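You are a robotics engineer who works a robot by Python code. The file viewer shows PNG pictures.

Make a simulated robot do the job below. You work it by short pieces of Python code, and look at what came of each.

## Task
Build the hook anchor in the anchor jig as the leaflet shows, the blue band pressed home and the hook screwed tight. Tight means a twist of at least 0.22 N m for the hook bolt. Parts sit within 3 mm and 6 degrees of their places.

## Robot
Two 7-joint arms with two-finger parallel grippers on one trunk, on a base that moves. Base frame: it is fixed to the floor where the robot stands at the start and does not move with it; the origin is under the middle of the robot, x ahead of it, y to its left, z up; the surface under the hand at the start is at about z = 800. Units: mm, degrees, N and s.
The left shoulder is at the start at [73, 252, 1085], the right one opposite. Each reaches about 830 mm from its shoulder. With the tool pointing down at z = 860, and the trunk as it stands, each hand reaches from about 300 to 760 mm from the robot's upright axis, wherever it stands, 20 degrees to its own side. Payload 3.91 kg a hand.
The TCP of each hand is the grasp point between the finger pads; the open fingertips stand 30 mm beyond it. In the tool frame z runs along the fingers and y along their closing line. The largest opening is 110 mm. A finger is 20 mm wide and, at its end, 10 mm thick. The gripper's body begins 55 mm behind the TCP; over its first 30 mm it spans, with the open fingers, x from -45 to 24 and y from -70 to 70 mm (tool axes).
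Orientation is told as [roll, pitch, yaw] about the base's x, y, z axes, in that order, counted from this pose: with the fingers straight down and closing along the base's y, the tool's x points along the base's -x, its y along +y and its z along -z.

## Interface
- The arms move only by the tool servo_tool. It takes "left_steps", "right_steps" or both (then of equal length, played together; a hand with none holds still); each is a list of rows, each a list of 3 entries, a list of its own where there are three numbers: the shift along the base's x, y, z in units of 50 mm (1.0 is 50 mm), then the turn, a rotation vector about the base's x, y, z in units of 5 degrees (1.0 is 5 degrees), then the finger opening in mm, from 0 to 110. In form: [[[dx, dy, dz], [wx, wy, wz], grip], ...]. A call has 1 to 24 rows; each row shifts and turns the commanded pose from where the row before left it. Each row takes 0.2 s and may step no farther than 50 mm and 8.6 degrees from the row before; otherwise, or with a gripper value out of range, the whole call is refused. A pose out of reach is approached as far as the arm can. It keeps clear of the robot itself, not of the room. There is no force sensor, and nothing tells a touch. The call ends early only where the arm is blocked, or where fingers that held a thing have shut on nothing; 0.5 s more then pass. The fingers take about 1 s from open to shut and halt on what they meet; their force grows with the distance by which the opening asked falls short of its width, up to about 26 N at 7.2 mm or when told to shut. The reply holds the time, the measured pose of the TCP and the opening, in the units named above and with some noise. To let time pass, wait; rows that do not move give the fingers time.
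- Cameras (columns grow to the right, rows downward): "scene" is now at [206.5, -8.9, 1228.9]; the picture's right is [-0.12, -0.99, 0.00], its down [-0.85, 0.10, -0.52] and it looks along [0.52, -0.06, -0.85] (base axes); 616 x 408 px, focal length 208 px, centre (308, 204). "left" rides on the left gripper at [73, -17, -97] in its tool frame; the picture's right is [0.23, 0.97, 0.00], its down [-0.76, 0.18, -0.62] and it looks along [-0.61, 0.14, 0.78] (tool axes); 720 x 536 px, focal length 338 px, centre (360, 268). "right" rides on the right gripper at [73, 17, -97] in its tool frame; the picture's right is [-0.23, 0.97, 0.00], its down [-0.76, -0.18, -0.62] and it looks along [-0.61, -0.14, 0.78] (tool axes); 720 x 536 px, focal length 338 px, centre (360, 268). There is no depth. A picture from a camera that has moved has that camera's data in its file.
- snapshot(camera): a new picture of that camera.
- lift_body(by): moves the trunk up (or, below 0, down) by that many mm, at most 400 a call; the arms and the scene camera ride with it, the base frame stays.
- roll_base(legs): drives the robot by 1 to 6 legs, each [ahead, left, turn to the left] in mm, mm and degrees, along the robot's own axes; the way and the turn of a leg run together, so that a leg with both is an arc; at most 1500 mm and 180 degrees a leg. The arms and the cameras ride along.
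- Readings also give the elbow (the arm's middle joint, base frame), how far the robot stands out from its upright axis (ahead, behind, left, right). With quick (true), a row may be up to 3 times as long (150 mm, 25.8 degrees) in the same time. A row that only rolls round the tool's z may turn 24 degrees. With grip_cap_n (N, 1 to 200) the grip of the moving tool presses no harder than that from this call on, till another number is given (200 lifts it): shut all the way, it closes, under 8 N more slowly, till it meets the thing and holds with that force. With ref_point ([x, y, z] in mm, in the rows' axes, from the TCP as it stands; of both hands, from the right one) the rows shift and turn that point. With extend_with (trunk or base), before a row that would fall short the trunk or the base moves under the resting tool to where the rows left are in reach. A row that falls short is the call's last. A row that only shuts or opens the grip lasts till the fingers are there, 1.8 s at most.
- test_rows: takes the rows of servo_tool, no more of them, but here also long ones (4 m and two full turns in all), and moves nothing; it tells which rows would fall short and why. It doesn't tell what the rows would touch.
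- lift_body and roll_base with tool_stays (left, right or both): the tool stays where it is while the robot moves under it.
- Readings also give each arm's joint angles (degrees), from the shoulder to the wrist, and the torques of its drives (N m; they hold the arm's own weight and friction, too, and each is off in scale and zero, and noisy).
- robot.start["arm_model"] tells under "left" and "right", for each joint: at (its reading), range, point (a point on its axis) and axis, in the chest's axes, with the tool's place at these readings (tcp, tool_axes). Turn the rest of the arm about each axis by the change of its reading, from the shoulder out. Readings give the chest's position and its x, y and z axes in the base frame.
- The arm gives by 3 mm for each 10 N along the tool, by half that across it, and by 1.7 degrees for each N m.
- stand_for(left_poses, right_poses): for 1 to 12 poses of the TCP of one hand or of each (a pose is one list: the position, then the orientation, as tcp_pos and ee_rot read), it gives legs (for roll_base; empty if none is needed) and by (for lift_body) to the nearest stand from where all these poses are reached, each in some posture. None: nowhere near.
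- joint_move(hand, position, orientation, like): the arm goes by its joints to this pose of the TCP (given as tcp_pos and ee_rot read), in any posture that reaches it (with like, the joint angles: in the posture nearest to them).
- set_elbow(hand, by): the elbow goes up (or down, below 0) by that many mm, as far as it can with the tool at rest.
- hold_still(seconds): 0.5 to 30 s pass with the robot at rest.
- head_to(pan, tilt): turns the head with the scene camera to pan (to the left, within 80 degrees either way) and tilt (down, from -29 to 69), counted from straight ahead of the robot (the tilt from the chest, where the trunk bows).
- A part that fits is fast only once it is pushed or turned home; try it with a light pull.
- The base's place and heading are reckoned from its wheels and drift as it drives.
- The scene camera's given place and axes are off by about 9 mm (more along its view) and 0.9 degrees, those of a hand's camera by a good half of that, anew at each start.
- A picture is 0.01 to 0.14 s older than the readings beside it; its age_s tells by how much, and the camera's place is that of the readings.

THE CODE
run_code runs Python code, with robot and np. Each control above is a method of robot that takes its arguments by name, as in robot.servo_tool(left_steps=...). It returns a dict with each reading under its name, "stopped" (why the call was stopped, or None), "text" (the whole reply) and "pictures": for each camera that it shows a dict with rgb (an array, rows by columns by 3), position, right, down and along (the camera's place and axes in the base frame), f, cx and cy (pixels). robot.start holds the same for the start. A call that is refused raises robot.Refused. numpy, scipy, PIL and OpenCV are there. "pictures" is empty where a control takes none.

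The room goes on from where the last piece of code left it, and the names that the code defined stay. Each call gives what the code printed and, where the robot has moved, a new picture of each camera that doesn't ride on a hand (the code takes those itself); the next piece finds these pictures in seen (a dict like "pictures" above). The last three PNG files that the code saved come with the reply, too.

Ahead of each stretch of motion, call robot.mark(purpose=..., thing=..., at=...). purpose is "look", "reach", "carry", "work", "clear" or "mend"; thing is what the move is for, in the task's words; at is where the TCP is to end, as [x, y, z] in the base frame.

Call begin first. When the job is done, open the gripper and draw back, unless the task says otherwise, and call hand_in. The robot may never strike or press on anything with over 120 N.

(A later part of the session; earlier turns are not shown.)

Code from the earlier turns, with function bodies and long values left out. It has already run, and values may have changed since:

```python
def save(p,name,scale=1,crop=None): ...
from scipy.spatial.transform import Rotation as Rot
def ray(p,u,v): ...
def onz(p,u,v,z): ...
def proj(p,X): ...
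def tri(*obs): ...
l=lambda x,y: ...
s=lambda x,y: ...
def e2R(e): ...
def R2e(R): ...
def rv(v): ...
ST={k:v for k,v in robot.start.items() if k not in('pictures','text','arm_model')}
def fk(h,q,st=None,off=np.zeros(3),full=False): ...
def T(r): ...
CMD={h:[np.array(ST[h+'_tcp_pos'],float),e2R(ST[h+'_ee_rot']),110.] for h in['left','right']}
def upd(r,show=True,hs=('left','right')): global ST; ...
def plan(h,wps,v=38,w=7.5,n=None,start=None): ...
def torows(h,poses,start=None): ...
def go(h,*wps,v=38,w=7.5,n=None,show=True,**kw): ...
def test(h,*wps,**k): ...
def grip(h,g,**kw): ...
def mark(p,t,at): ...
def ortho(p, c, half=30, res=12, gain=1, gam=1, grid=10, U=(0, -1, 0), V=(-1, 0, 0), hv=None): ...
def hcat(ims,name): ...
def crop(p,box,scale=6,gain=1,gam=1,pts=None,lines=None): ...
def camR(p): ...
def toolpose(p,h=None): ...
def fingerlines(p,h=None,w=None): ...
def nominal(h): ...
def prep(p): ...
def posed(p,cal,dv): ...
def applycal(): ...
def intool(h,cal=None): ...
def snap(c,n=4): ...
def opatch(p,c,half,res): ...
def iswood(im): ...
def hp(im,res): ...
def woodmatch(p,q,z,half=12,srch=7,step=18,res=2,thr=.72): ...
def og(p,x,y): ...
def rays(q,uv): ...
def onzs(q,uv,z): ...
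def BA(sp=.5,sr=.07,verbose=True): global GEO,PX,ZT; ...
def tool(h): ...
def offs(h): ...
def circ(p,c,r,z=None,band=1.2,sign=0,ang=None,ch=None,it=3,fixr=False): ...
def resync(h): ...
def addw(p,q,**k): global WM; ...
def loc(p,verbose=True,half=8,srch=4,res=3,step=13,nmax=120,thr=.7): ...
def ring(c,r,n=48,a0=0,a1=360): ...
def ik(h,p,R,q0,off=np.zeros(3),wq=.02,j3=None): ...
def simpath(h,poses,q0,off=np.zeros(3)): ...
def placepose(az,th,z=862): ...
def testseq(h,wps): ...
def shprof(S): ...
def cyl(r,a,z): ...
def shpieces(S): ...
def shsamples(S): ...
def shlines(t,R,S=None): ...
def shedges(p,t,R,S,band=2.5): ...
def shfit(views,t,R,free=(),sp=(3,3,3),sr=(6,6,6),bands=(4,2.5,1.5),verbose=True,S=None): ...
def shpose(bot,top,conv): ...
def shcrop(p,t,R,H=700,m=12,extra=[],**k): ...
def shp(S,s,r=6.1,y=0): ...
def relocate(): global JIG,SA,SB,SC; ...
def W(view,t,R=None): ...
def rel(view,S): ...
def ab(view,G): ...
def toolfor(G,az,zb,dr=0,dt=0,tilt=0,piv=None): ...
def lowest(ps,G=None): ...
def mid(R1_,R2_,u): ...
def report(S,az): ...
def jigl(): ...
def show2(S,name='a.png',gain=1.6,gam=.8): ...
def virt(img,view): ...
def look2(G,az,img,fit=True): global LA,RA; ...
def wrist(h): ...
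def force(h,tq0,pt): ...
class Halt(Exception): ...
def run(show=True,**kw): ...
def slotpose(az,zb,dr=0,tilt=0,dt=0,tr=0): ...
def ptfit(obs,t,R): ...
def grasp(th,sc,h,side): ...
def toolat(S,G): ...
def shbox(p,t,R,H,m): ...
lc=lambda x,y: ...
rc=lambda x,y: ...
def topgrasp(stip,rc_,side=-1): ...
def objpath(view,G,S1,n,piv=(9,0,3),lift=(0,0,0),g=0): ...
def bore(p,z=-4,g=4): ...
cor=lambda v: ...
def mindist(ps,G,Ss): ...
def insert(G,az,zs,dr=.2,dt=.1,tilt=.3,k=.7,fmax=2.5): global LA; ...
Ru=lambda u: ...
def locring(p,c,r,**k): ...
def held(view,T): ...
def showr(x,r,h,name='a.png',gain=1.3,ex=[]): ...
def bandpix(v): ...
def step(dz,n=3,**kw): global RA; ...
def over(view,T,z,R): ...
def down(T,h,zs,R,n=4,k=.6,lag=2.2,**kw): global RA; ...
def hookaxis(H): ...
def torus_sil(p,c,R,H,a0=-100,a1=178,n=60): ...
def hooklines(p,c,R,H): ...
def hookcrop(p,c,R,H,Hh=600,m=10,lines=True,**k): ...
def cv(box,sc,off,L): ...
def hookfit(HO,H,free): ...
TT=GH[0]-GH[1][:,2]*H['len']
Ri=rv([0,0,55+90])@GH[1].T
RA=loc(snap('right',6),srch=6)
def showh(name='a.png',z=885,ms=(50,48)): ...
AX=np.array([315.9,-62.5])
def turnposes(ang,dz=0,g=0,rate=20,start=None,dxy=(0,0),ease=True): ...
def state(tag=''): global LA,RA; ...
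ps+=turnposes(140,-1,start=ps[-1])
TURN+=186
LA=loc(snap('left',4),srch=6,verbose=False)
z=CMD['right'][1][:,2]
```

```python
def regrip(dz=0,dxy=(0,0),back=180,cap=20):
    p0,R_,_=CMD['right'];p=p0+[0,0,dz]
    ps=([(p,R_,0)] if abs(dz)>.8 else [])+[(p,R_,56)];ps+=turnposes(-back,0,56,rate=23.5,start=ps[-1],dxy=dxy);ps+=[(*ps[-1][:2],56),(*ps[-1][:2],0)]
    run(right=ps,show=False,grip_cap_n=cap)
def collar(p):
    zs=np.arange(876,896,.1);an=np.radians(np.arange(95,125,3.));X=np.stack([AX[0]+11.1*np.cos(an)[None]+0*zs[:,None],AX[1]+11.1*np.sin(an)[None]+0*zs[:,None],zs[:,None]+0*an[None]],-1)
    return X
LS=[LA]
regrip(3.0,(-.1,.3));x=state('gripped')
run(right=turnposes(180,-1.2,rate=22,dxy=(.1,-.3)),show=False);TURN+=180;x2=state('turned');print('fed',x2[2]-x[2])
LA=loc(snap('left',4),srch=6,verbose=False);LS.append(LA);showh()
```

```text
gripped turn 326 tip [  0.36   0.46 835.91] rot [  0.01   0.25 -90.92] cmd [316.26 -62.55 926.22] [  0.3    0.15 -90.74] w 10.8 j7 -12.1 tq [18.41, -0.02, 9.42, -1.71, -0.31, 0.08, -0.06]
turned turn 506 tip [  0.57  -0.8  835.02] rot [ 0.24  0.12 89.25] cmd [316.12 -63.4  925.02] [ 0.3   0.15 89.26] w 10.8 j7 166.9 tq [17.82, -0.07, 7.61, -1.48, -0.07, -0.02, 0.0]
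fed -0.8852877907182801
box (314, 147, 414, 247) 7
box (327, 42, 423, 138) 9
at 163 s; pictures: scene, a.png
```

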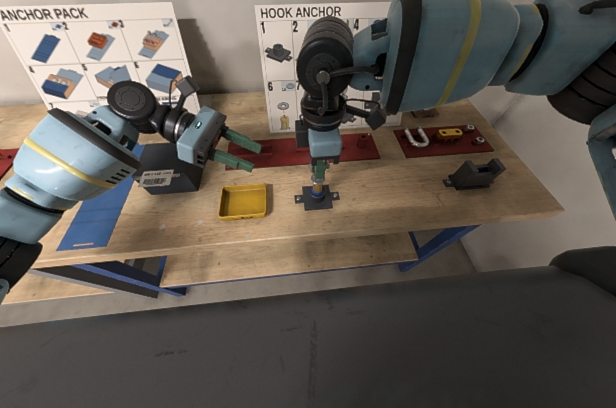

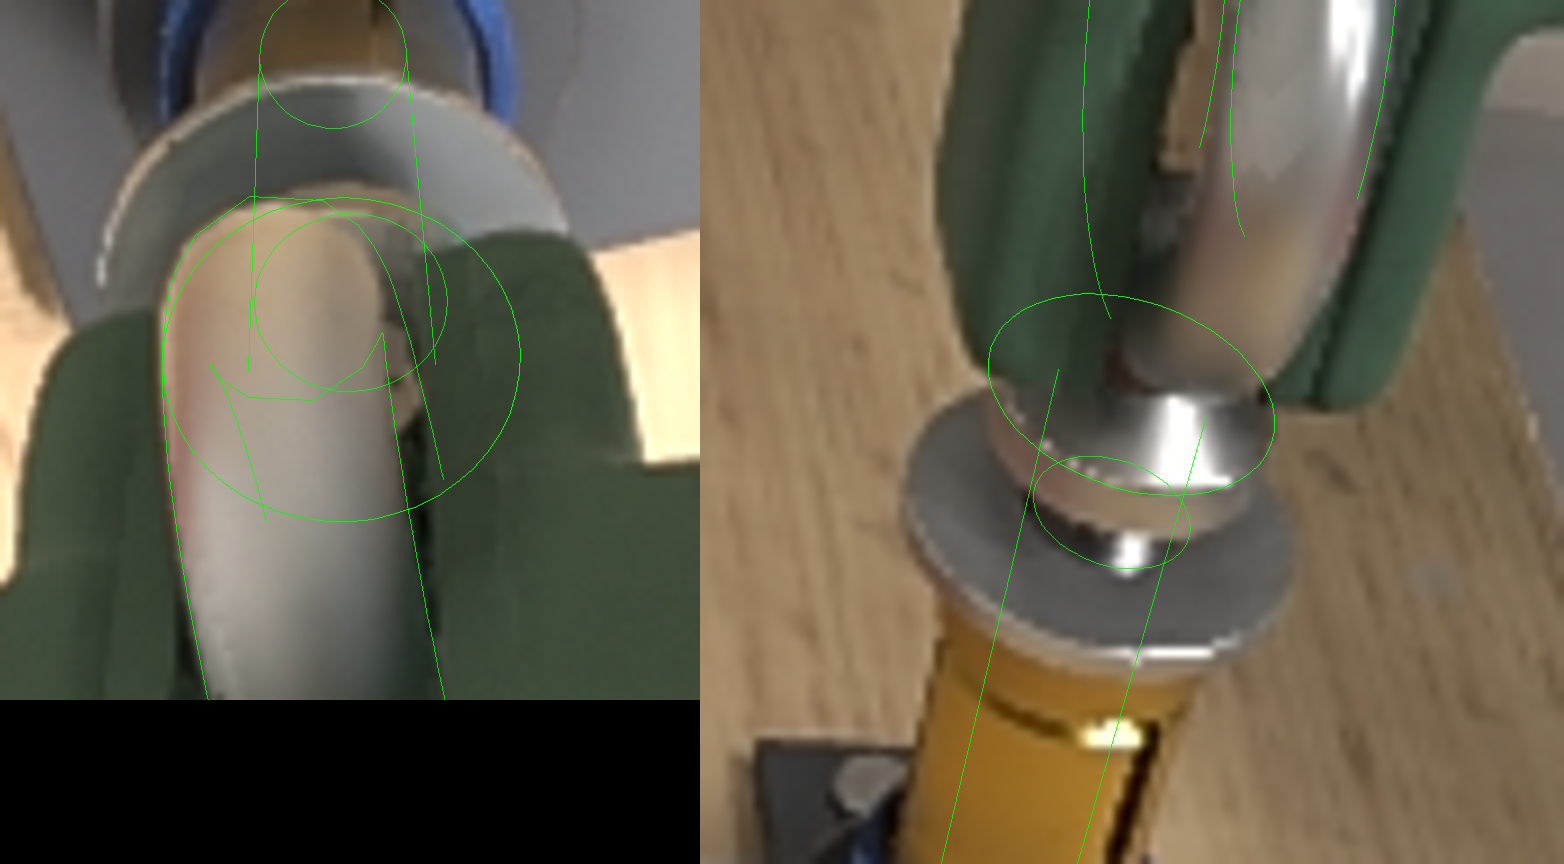

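```python
for i in range(4):
    regrip(0,(-.2 if i==0 else 0,.1));x=state('gripped')
    run(right=turnposes(180,-.85,rate=22,dxy=(0,.1 if i==0 else -.1)),show=False);TURN+=180;x2=state('turned');print('fed',x2[2]-x[2])
    LA=loc(snap('left',4),srch=6,verbose=False);LS.append(LA)
    if abs(ST['right_joint torques'][6]+.03)>.15 or ST['right_gripper_width']>11.6 or x2[2]-x[2]>-.3: break
def gapimg(p,zs):
    u,v=proj(p,[*AX,881]).round().astype(int);return crop(p,(int(u-28),int(v-25),int(u+28),int(v+30)),14,gain=1.2,lines=[ring([*AX,z],11.2,a0=20,a1=130) for z in zs]+[ring([*AX,878.1],16,a0=20,a1=130)])
hcat([gapimg(LS[1],[883.6]),gapimg(LA,[878.1,880.1])],'a.png')
```

```text
gripped turn 506 tip [  0.78   0.9  834.34] rot [  0.18   0.   -90.8 ] cmd [316.16 -62.75 925.02] [  0.3    0.15 -90.74] w 11.1 j7 -12.0 tq [18.56, 0.02, 9.38, -1.71, -0.35, 0.05, -0.1]
turned turn 686 tip [  0.24  -1.39 833.67] rot [ 0.14  0.38 89.02] cmd [315.92 -63.2  924.17] [ 0.3   0.15 89.26] w 11.0 j7 167.4 tq [18.29, -0.07, 8.99, -1.97, 0.08, 0.11, -0.03]
fed -0.6736961045128282
gripped turn 686 tip [ -0.11   0.34 833.86] rot [  0.15  -0.08 -90.67] cmd [316.16 -62.55 924.17] [  0.3    0.15 -90.74] w 11.0 j7 -12.1 tq [18.35, 0.21, 9.42, -1.11, -0.08, 0.11, -0.01]
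turned turn 866 tip [  0.22  -0.98 833.06] rot [ 0.26  0.12 89.24] cmd [315.92 -63.2  923.32] [ 0.3   0.15 89.26] w 11.0 j7 167.1 tq [18.68, -0.13, 8.46, -1.3, 0.02, 0.03, -0.03]
fed -0.8025958544883451
gripped turn 866 tip [ -0.27   0.02 832.27] rot [  0.12  -0.02 -90.89] cmd [316.16 -62.55 923.32] [  0.3    0.15 -90.74] w 11.0 j7 -11.9 tq [18.22, 0.34, 9.31, -1.1, -0.04, 0.11, -0.05]
turned turn 1046 tip [ -0.19  -0.8  832.47] rot [ 0.17  0.11 89.09] cmd [315.92 -63.2  922.47] [ 0.3   0.15 89.26] w 11.0 j7 167.3 tq [19.67, 0.41, 10.1, -1.11, 0.49, 0.15, -0.03]
fed 0.20270589470635514
at 184 s; pictures: scene, a.png
```

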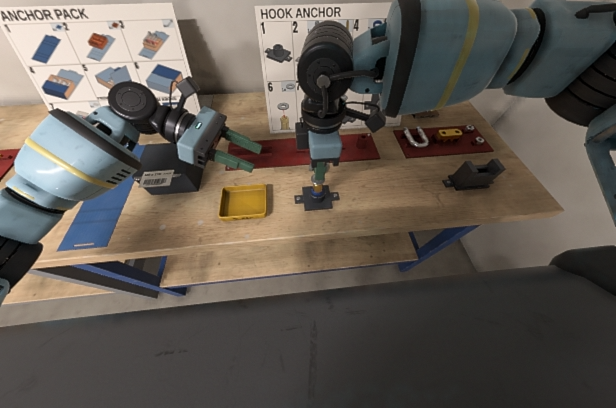

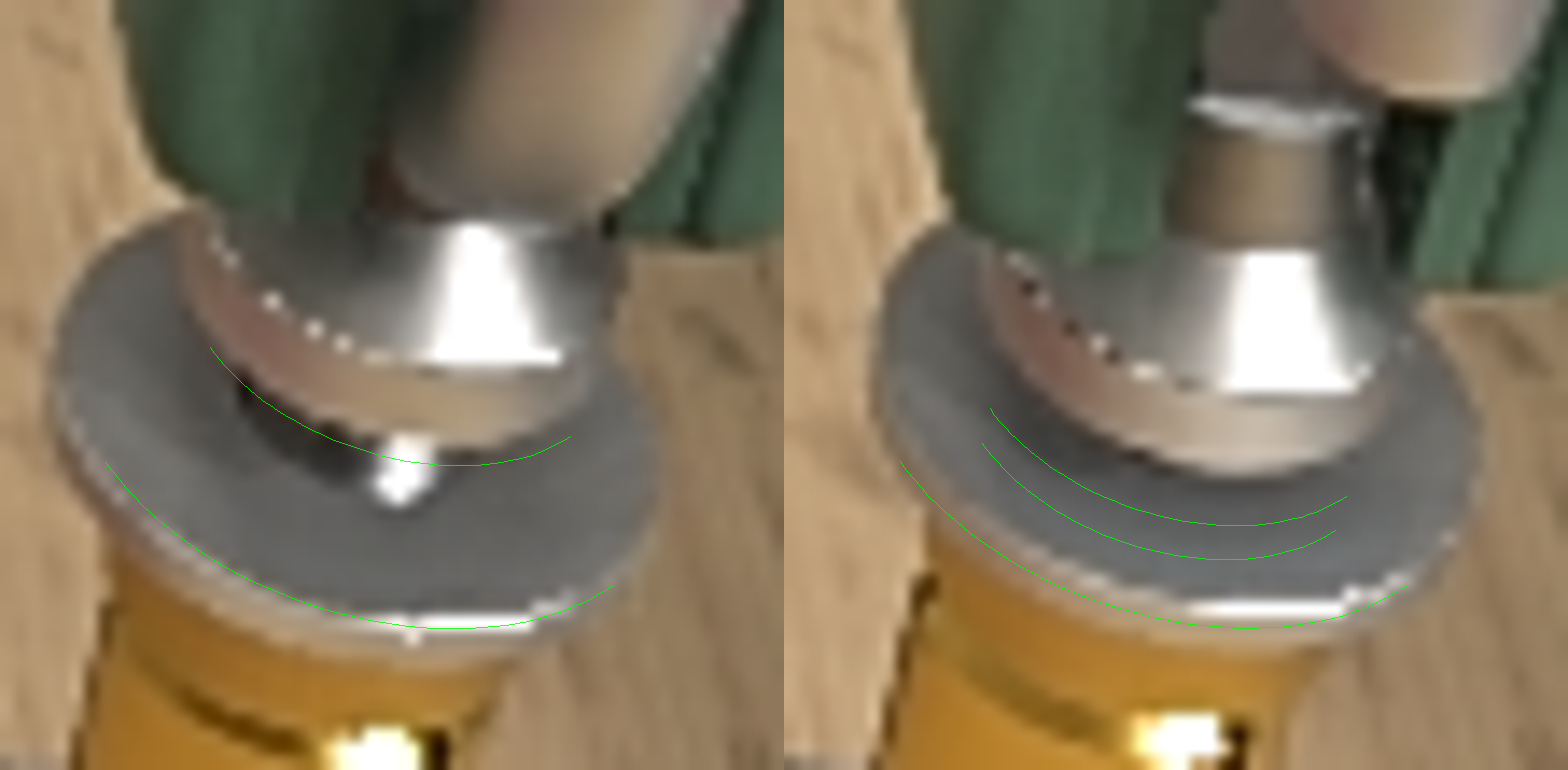

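```python
for i in range(3):
    regrip(-1 if i==0 else .5,(0,.1));x=state('gripped')
    run(right=turnposes(180,-1.35,rate=22,dxy=(0,.1 if i==0 else -.1)),show=False);TURN+=180;x2=state('turned');print('fed',x2[2]-x[2])
    LA=loc(snap('left',4),srch=6,verbose=False);LS.append(LA)
    if abs(ST['right_joint torques'][6]+.03)>.15 or ST['right_gripper_width']>11.6: break
hcat([gapimg(LS[-2],[878.1]),gapimg(LA,[878.1])],'a.png')
```

```text
gripped turn 1046 tip [ -0.47   0.5  831.79] rot [  0.21  -0.05 -90.93] cmd [316.16 -62.55 921.47] [  0.3    0.15 -90.74] w 11.0 j7 -11.7 tq [17.74, -0.17, 8.76, -1.37, -0.3, 0.07, -0.06]
turned turn 1226 tip [ -0.05  -1.3  831.1 ] rot [ 0.14  0.36 89.1 ] cmd [315.92 -63.   920.12] [ 0.3   0.15 89.26] w 11.0 j7 167.4 tq [17.42, 0.24, 7.5, -1.18, 0.14, 0.02, -0.01]
fed -0.6938455171352871
gripped turn 1226 tip [ -0.51   0.63 830.29] rot [  0.35   0.3  -90.66] cmd [316.16 -62.35 920.62] [  0.3    0.15 -90.74] w 11.0 j7 -11.8 tq [18.06, 0.44, 9.25, -0.92, 0.0, 0.06, -0.07]
turned turn 1406 tip [ -0.32  -1.54 829.53] rot [ 0.01 -0.12 89.05] cmd [315.92 -63.   919.27] [ 0.3   0.15 89.26] w 11.0 j7 167.6 tq [18.7, -0.28, 8.49, -1.15, 0.45, 0.33, -0.03]
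fed -0.7616935577622144
gripped turn 1406 tip [ -0.34   0.51 830.54] rot [  0.16   0.11 -90.94] cmd [316.16 -62.35 919.77] [  0.3    0.15 -90.74] w 11.0 j7 -11.6 tq [18.2, 0.13, 9.36, -1.07, -0.01, 0.14, -0.06]
turned turn 1586 tip [ -0.14  -1.27 829.81] rot [-0.01  0.29 89.04] cmd [315.92 -63.   918.42] [ 0.3   0.15 89.26] w 11.0 j7 167.7 tq [16.45, -0.43, 8.16, -1.24, 0.33, 0.15, -0.03]
fed -0.7343794751304813
at 206 s; pictures: scene, a.png
```

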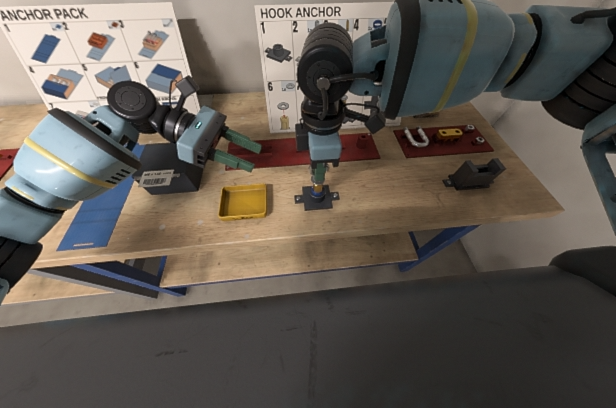

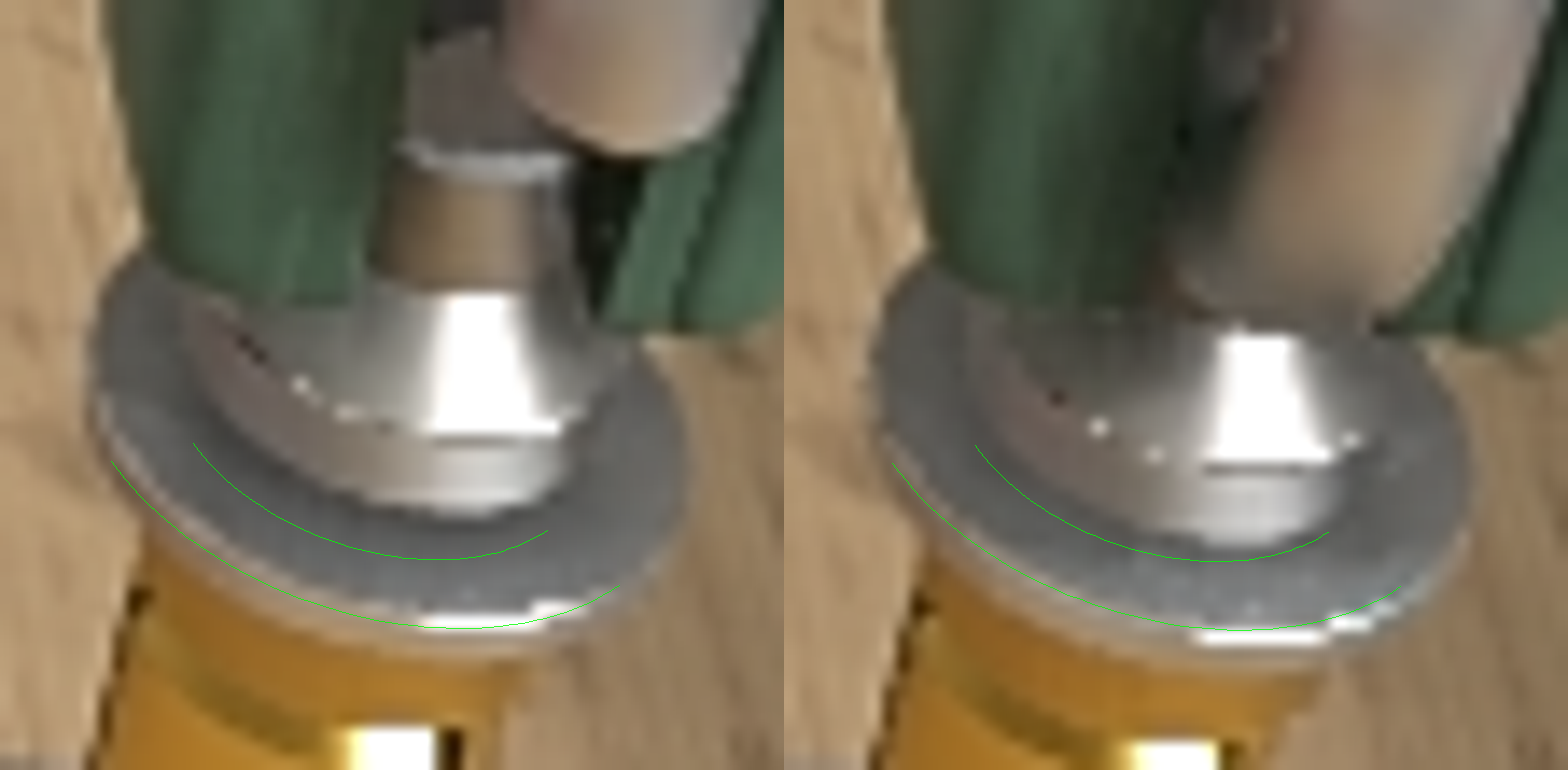

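```python
def yawlag(): return float(np.degrees(Rot.from_matrix(tool('right')[1]@CMD['right'][1].T).as_rotvec())[2])
def creep(steps,dzper=-1.2/180,thr=.1):
    global TURN
    for a in steps:
        run(right=turnposes(a,dzper*a,rate=20 if a>40 else 10,dxy=(0,.1*a/180)),show=False);TURN+=a
        tq=ST['right_joint torques'][6];print(TURN,'j7',ST['right_joint angles'][6],'tq',tq,'lag %.2f'%yawlag(),'w',ST['right_gripper_width'])
        if abs(tq+.03)>thr or ST['right_gripper_width']>11.5: return True
    return False
regrip(.7,(0,.1));state('gripped')
tight=creep([100,30,25,25])
LA=loc(snap('left',4),srch=6,verbose=False);LS.append(LA);state();gapimg(LA,[878.1]).save('a.png')
```

```text
gripped turn 1586 tip [ -0.67   0.25 829.78] rot [  0.53   0.1  -90.9 ] cmd [316.16 -62.35 919.12] [  0.3    0.15 -90.74] w 10.9 j7 -11.3 tq [18.44, 0.09, 9.01, -1.07, 0.01, 0.05, -0.05]
1686 j7 88.7 tq -0.05 lag -0.44 w 10.9
1716 j7 118.1 tq -0.01 lag -0.33 w 10.9
1741 j7 142.7 tq 0.02 lag -0.36 w 10.9
1766 j7 167.4 tq -0.01 lag -0.19 w 10.9
 turn 1766 tip [ -0.02  -1.04 829.06] rot [ 0.22  0.19 89.06] cmd [315.92 -62.8  917.92] [ 0.3   0.15 89.26] w 10.9 j7 167.4 tq [18.31, -0.34, 8.31, -1.01, 0.26, 0.03, -0.01]
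at 216 s; pictures: scene, a.png
```

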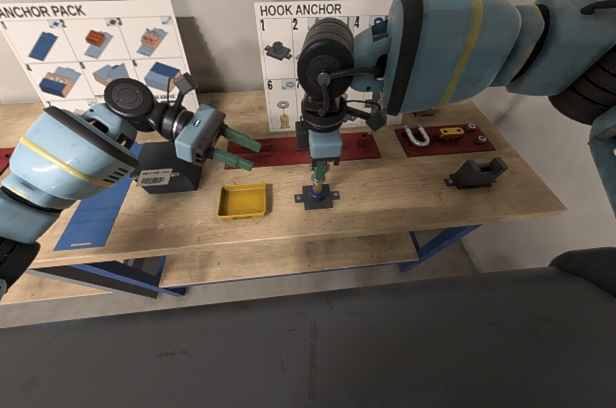

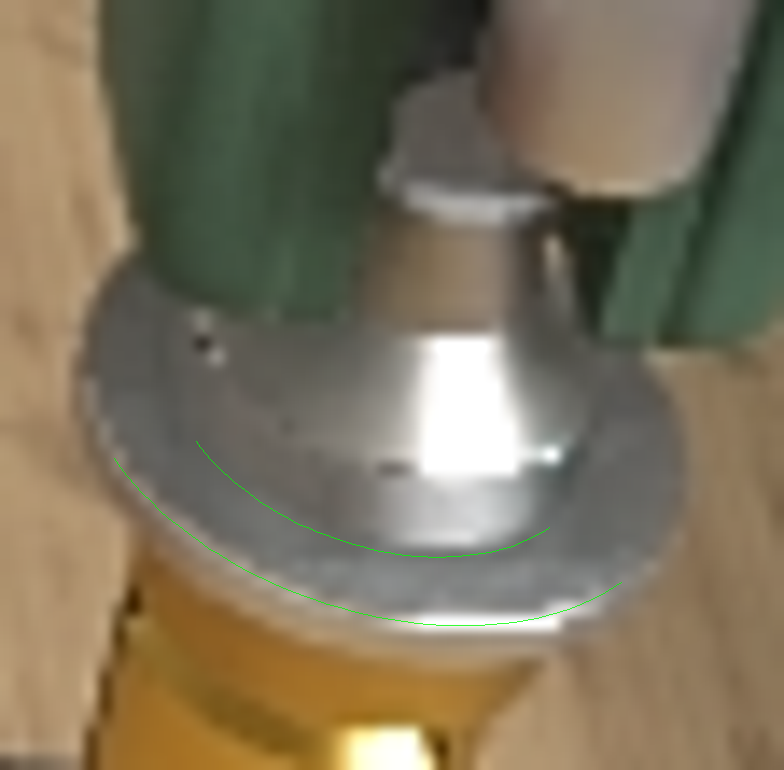

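```python
regrip(.3,(0,.1));state('gripped')
tight=creep([15]*10)
LA=loc(snap('left',4),srch=6,verbose=False);LS.append(LA);state();hcat([gapimg(LA,[878.1]),crop(RA,(300,130,430,310),4)],'a.png')
```

```text
gripped turn 1766 tip [ -0.23  -0.96 829.19] rot [  0.2    0.05 -90.69] cmd [316.16 -62.15 918.22] [  0.3    0.15 -90.74] w 10.9 j7 -11.9 tq [18.23, 0.27, 9.24, -1.06, -0.05, 0.11, -0.03]
1781 j7 3.7 tq -0.05 lag -0.13 w 10.9
1796 j7 18.3 tq -0.03 lag -0.01 w 10.9
1811 j7 32.7 tq 0.16 lag 0.41 w 11.0
 turn 1811 tip [ -0.23  -0.54 828.82] rot [   0.14   -0.12 -135.33] cmd [316.32 -62.29 917.92] [   0.3     0.15 -135.74] w 11.0 j7 32.7 tq [18.15, 0.12, 8.13, -1.91, -0.32, -0.15, 0.16]
at 223 s; pictures: scene, a.png
```

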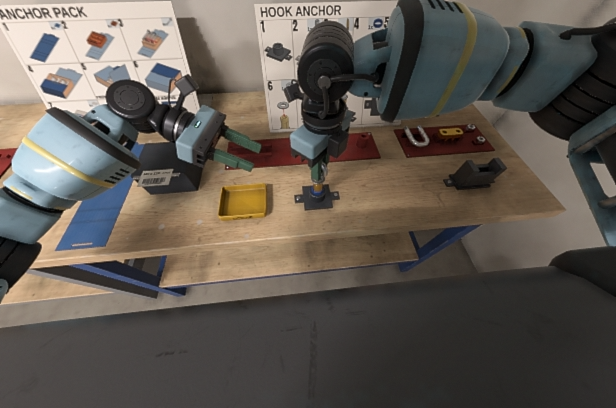

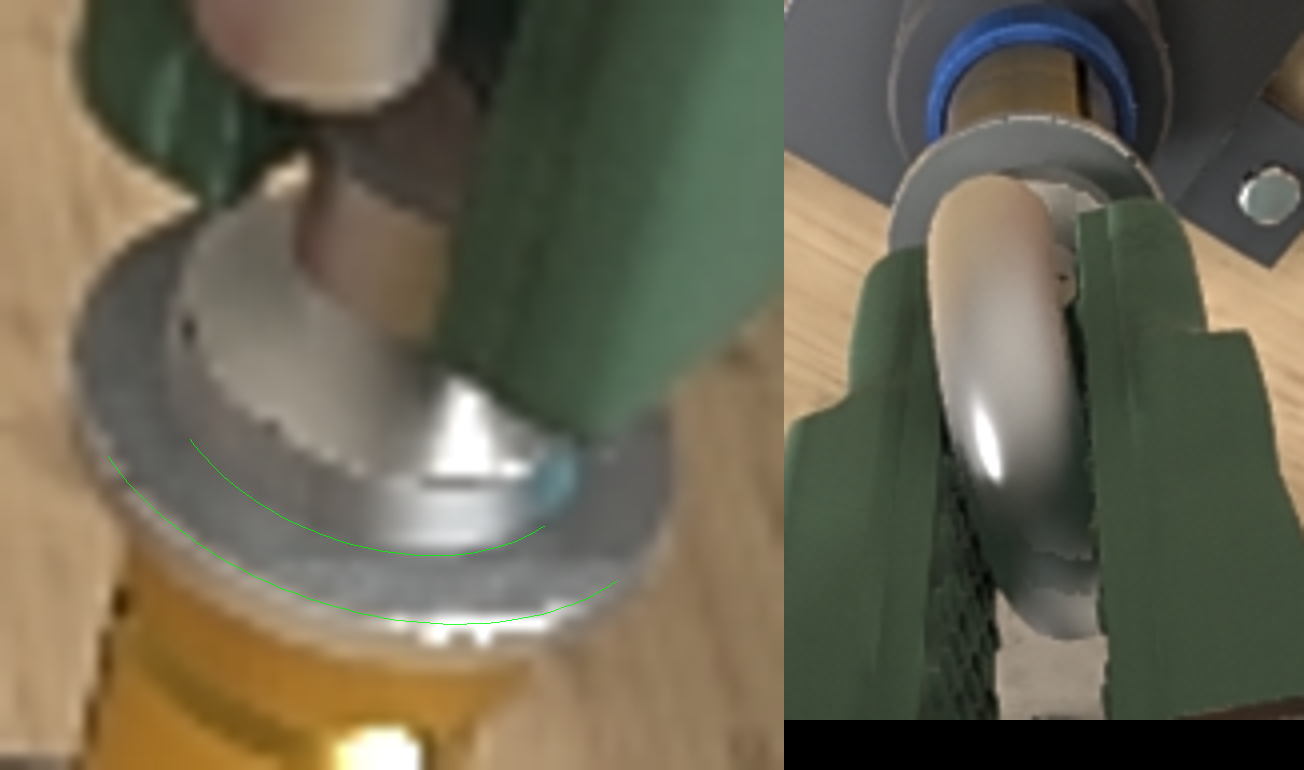

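```python
tight=creep([5,4,4,4,4],dzper=0,thr=.35)
r=robot.hold_still(seconds=.5);upd(r,False);print(ST['right_joint torques'],yawlag(),ST['right_gripper_width'])
LA=loc(snap('left',4),srch=6,verbose=False);state();hcat([gapimg(LA,[878.1]),crop(RA,(300,130,430,310),4)],'a.png')
```

```text
1816 j7 37.9 tq 0.21 lag 0.32 w 11.1
1820 j7 41.9 tq 0.27 lag 0.31 w 11.5
1824 j7 45.5 tq 0.31 lag 0.61 w 11.3
1828 j7 49.4 tq 0.35 lag 0.66 w 11.4
[17.51, 0.42, 8.1, -1.24, 0.0, -0.03, 0.29] 0.5015562606595656 11.4
 turn 1828 tip [  0.16  -0.41 828.83] rot [   0.37    0.12 -152.18] cmd [316.34 -62.37 917.92] [   0.3     0.15 -152.74] w 11.4 j7 49.7 tq [17.51, 0.42, 8.1, -1.24, 0.0, -0.03, 0.29]
at 226 s; pictures: scene, a.png
```

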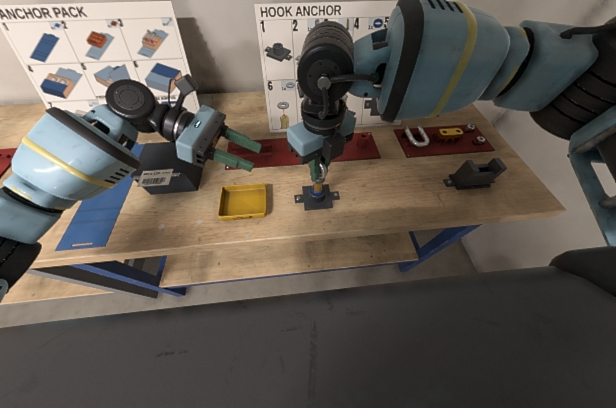

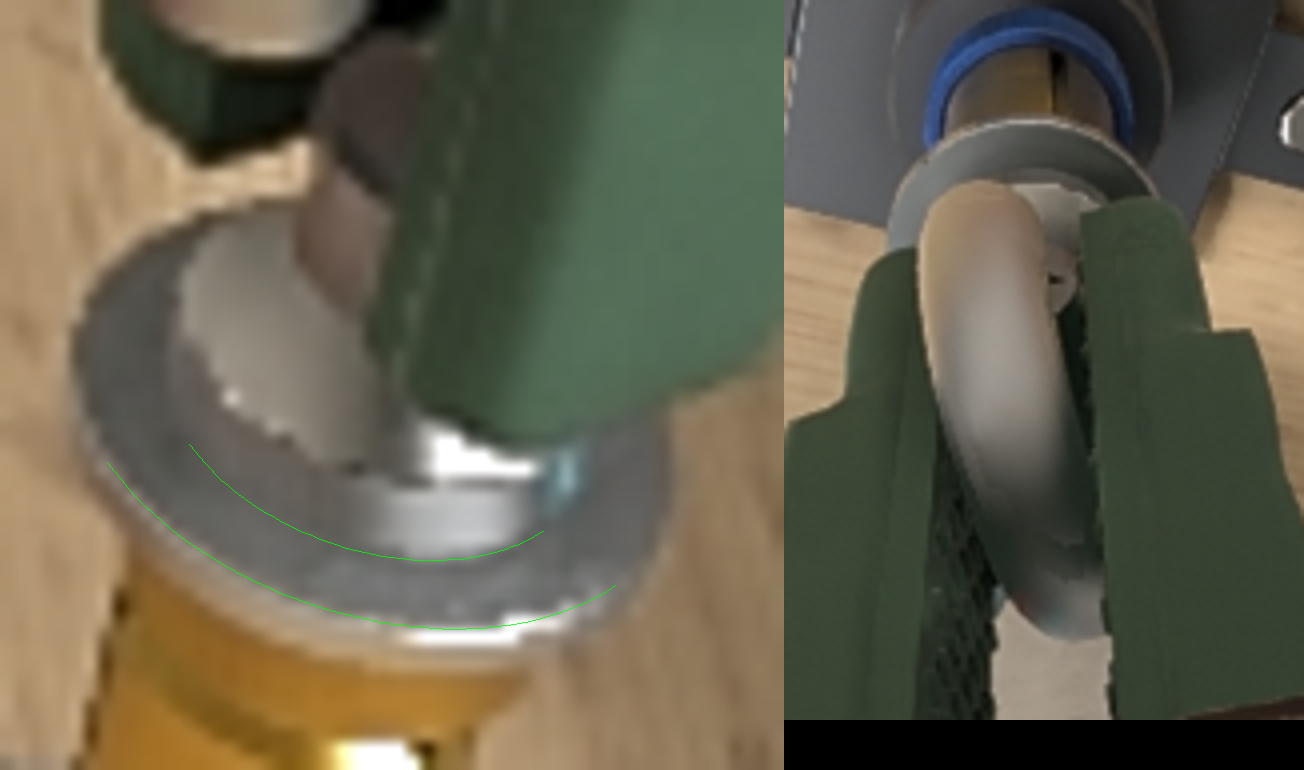

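```python
print(CMD['right'][0], R2e(CMD['right'][1]), CMD['right'][2])
print(CMD['left'][0], R2e(CMD['left'][1]), CMD['left'][2])
L=snap('left',3); Rr=snap('right',3); S=snap('scene',3)
save(L,'l.png',1.5); save(Rr,'r.png',1.5); save(S,'s.png',2)
import inspect
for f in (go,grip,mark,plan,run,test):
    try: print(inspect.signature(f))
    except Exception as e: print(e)
```

```text
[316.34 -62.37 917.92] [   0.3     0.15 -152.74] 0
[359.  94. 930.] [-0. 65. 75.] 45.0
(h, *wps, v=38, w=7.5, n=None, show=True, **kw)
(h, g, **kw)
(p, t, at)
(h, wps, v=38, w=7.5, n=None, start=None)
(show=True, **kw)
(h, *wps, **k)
at 226 s; pictures: l.png, r.png, s.png
```

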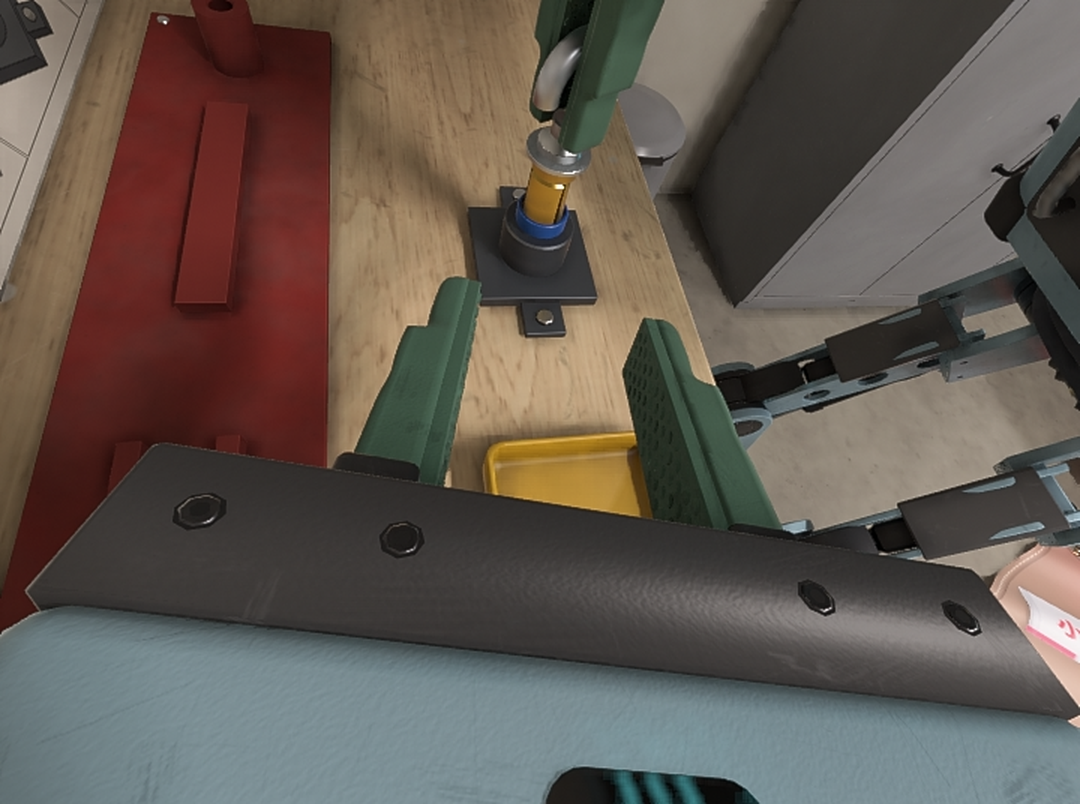

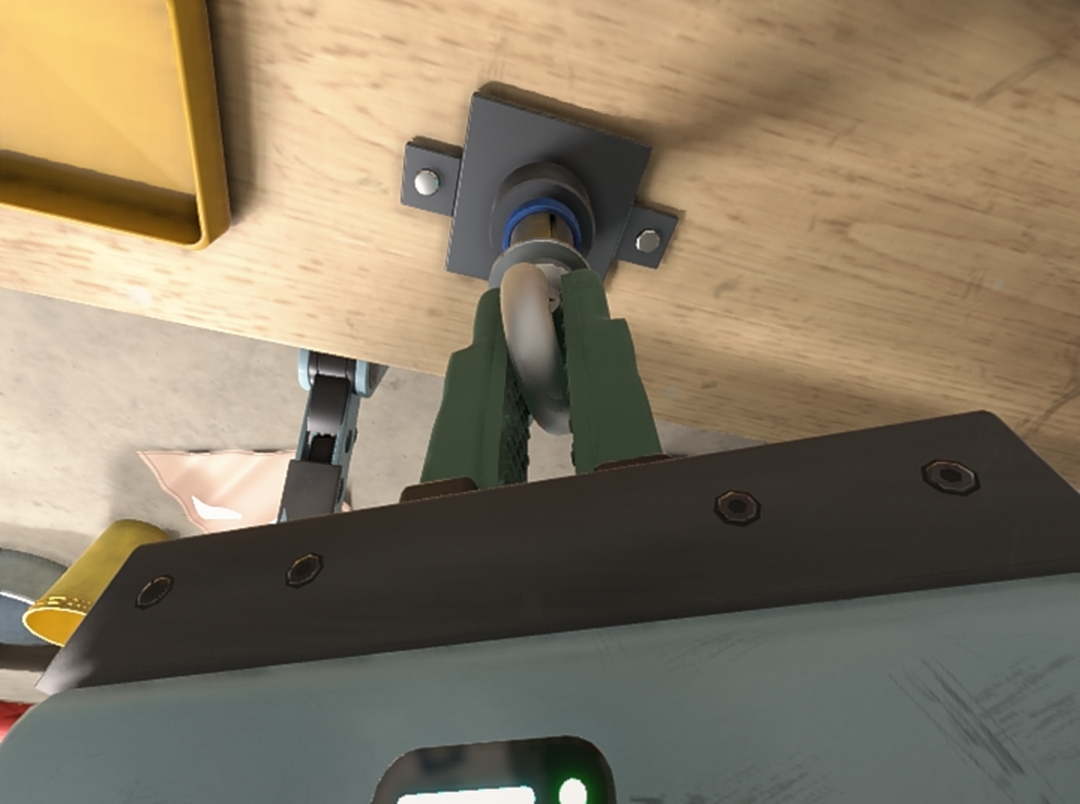

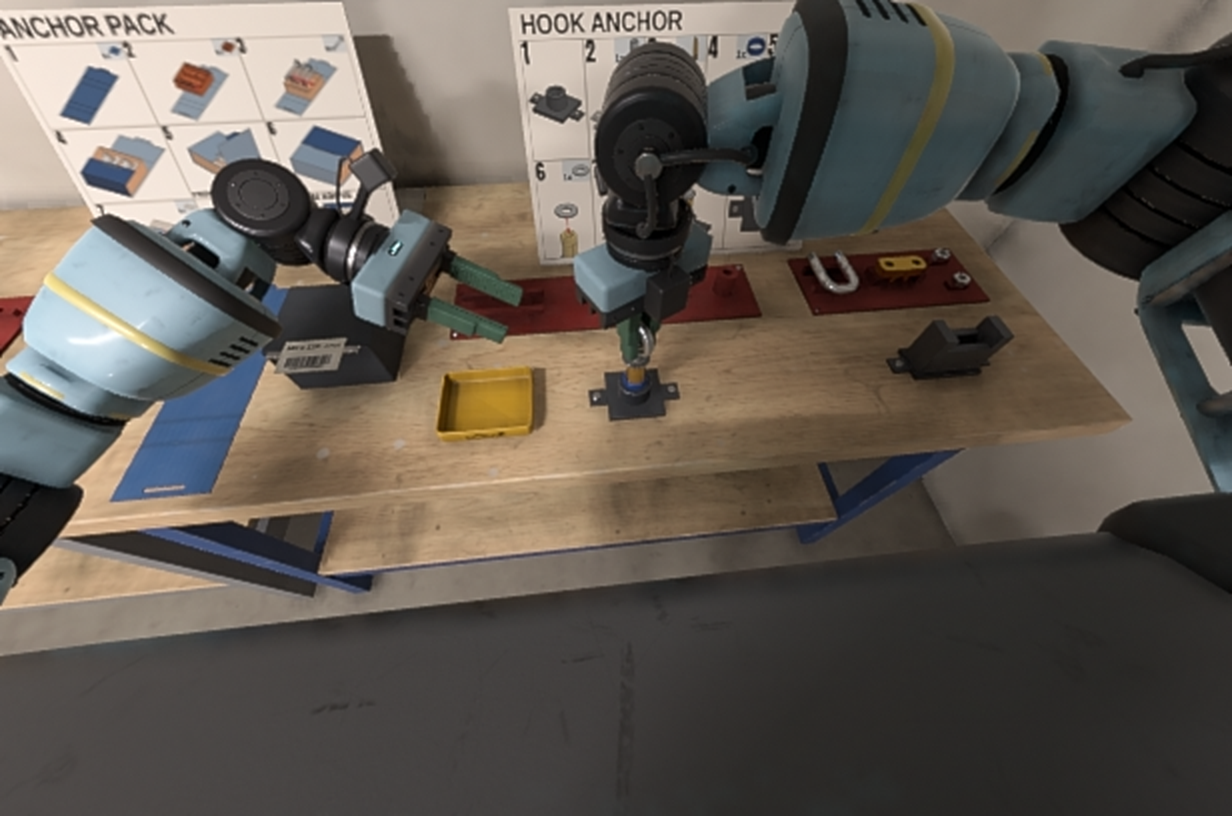

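```python
p,R,g=CMD['right']
wps=[(p+np.array([0,0,65.]),R,56),(np.array([300,-170,1010.]),R,56)]
try:
    print(test('right',*wps))
except Exception as e: print('test err',e)
```

```text
every row is in reach
None
at 226 s; pictures: scene
```

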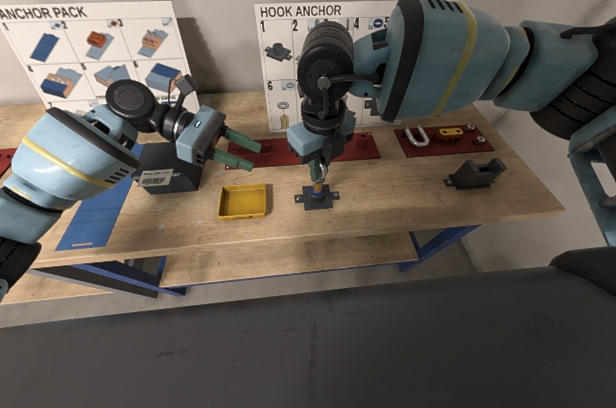

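```python
mark('clear','hook bolt',[300,-170,1010])
grip('right',56)
print({k:ST[k] for k in ST if k not in ('text','pictures')} if isinstance(ST,dict) else ST)
```

```text
t 226.7 stopped None chest [-111.4, -0.6, 1091.1]
right [316.9, -63.9, 917.3] [0.4, 0.1, -152.8] w 55.9 | cmd [316.34 -62.37 917.92] [   0.3     0.15 -152.74] 
   q [128.4, 23.2, -94.7, 101.2, -84.1, 87.2, 50.4] tq [18.54, 0.38, 9.15, -0.89, 0.0, 0.1, -0.02]
{'stopped': None, 't': 226.7, 'left_tcp_pos': [359.0, 91.5, 930.6], 'left_ee_rot': [-0.6, 65.1, 74.3], 'left_gripper_width': 45.3, 'left_joint angles': [91.5, 37.6, -56.9, 87.7, 124.9, -72.8, 112.3], 'left_joint torques': [19.39, 2.68, 8.62, 2.48, 0.94, 0.42, -0.12], 'left_elbow': [156.8, 435.6, 957.1], 'right_tcp_pos': [316.9, -63.9, 917.3], 'right_ee_rot': [0.4, 0.1, -152.8], 'right_gripper_width': 55.9, 'right_joint angles': [128.4, 23.2, -94.7, 101.2, -84.1, 87.2, 50.4], 'right_joint torques': [18.54, 0.38, 9.15, -0.89, 0.0, 0.1, -0.02], 'right_elbow': [222.8, -356.2, 1116.5], "right joints allow a turn about the tool's z of": [120.0, -220.0], 'trunk travel left (down, up)': [-344.0, 170.0], 'robot x, y, heading': [-168.9, -1.5, -0.3], 'stands out': [630.0, 307.0, 516.0, 416.0], 'chest position': [-111.4, -0.6, 1091.1], 'chest axes': [[0.8569, 0.0003, -0.5154], [-0.0004, 1.0, 0.0], [0.5154, 0.0002, 0.8569]], 'head pan, tilt': [-6.8, 58.5]}
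at 227 s; pictures: scene
```

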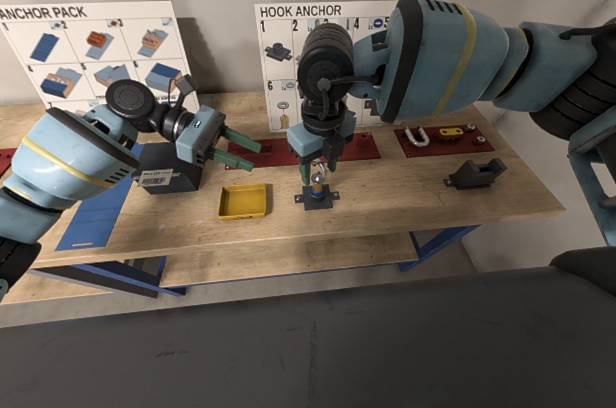

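```python
L=snap('left',5); Rr=snap('right',5)
save(L,'l.png',4,(280,0,460,240)); save(Rr,'r.png',3,(230,30,500,330))
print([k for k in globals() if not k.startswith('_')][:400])
```

```text
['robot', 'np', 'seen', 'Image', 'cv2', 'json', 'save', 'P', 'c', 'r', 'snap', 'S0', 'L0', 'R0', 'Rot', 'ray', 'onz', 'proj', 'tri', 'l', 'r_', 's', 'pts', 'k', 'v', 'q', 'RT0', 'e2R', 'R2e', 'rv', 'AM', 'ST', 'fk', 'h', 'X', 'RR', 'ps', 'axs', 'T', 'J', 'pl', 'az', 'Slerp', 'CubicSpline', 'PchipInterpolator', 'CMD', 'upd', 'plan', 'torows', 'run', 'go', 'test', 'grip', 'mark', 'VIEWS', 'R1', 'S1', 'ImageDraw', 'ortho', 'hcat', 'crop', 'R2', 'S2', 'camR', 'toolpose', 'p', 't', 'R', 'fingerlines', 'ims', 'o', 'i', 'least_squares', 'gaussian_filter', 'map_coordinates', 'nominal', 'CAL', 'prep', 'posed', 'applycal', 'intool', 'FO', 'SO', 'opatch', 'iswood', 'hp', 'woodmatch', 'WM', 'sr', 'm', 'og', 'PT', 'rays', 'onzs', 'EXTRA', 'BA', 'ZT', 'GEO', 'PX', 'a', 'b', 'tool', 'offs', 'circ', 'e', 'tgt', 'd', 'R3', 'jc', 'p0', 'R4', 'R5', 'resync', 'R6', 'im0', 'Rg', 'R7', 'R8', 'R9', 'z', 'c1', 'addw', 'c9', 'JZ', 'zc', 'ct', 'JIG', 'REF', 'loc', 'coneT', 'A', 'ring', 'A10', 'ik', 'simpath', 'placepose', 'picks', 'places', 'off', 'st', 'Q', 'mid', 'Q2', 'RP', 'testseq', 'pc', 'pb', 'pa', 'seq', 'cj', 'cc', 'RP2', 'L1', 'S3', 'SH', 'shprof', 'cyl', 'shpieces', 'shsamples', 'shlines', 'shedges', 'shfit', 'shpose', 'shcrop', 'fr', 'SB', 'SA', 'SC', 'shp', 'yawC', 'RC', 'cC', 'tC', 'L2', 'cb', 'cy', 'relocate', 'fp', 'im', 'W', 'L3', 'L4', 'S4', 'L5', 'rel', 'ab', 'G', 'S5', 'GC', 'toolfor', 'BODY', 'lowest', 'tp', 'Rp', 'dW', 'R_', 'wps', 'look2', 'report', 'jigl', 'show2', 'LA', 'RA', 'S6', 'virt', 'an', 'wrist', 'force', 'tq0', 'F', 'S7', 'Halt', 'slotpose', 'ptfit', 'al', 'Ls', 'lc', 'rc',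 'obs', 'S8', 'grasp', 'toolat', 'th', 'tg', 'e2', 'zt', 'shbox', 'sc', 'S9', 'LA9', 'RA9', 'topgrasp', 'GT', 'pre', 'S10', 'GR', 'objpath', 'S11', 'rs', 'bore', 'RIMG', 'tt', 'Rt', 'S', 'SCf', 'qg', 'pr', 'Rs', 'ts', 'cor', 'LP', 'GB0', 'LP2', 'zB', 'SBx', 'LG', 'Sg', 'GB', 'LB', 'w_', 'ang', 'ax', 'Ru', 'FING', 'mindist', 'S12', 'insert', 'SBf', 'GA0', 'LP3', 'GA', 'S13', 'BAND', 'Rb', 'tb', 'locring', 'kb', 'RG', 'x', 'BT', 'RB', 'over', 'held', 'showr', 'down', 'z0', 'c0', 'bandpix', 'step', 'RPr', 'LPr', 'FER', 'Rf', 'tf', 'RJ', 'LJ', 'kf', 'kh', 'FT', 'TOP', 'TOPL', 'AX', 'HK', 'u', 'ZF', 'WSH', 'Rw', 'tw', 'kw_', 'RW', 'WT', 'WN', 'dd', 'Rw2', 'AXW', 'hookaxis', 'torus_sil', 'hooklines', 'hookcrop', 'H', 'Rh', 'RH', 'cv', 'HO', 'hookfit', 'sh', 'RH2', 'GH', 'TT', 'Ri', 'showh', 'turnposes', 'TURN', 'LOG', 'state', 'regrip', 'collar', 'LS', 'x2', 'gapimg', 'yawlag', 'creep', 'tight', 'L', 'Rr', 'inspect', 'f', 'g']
at 227 s; pictures: l.png, r.png
```

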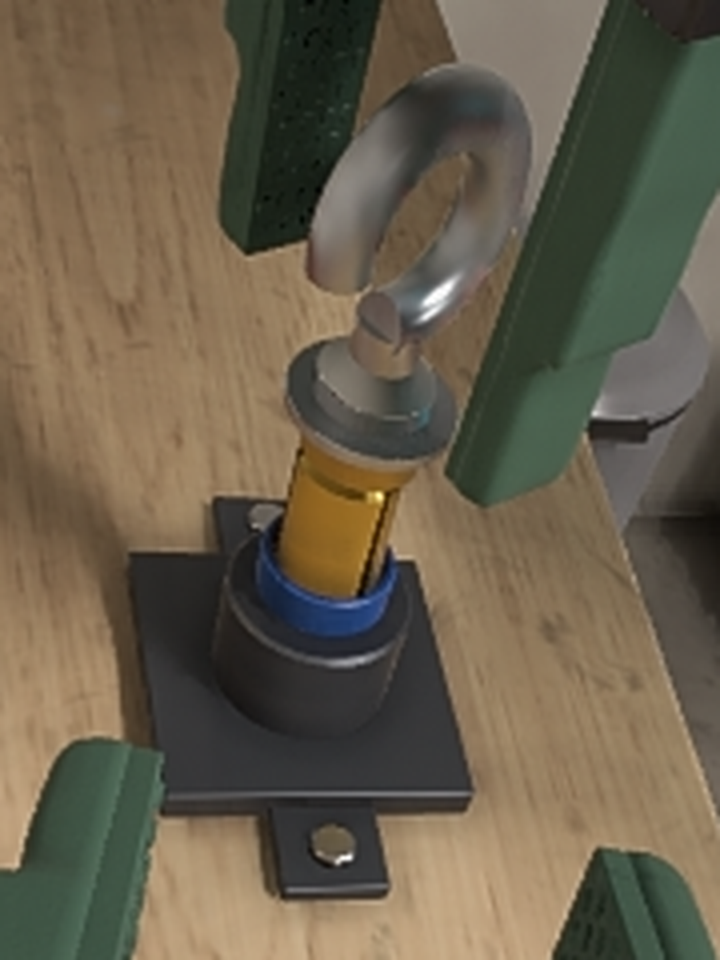

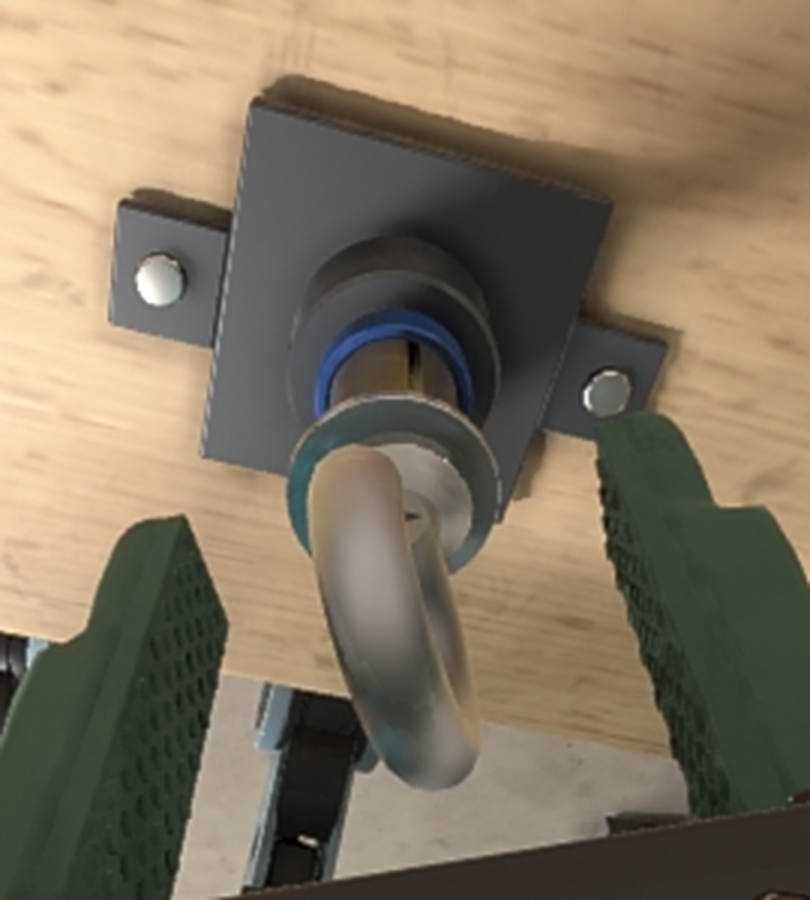

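```python
p,R,g=CMD['right']
mark('clear','hook bolt',[300,-170,1010])
go('right',(p+np.array([0,0,65.]),R,56),(np.array([300,-170,1010.]),R,56))
L=snap('left',5); S=snap('scene',5)
save(L,'l.png',4,(280,0,460,240)); save(S,'s.png',2)
save(S,'s2.png',6,(245,0,410,140))
```

```text
t 228.4 stopped None chest [-111.9, -0.8, 1090.5]
right [301.2, -170.2, 1011.6] [0.4, 0.3, -152.7] w 55.9 | cmd [ 300. -170. 1010.] [   0.3     0.15 -152.74] 
   q [136.8, 40.4, -88.3, 109.4, -75.2, 97.1, 42.7] tq [16.31, -0.92, 8.43, -2.05, -0.02, 0.16, -0.02]
at 228 s; pictures: scene, l.png, s.png, s2.png
```

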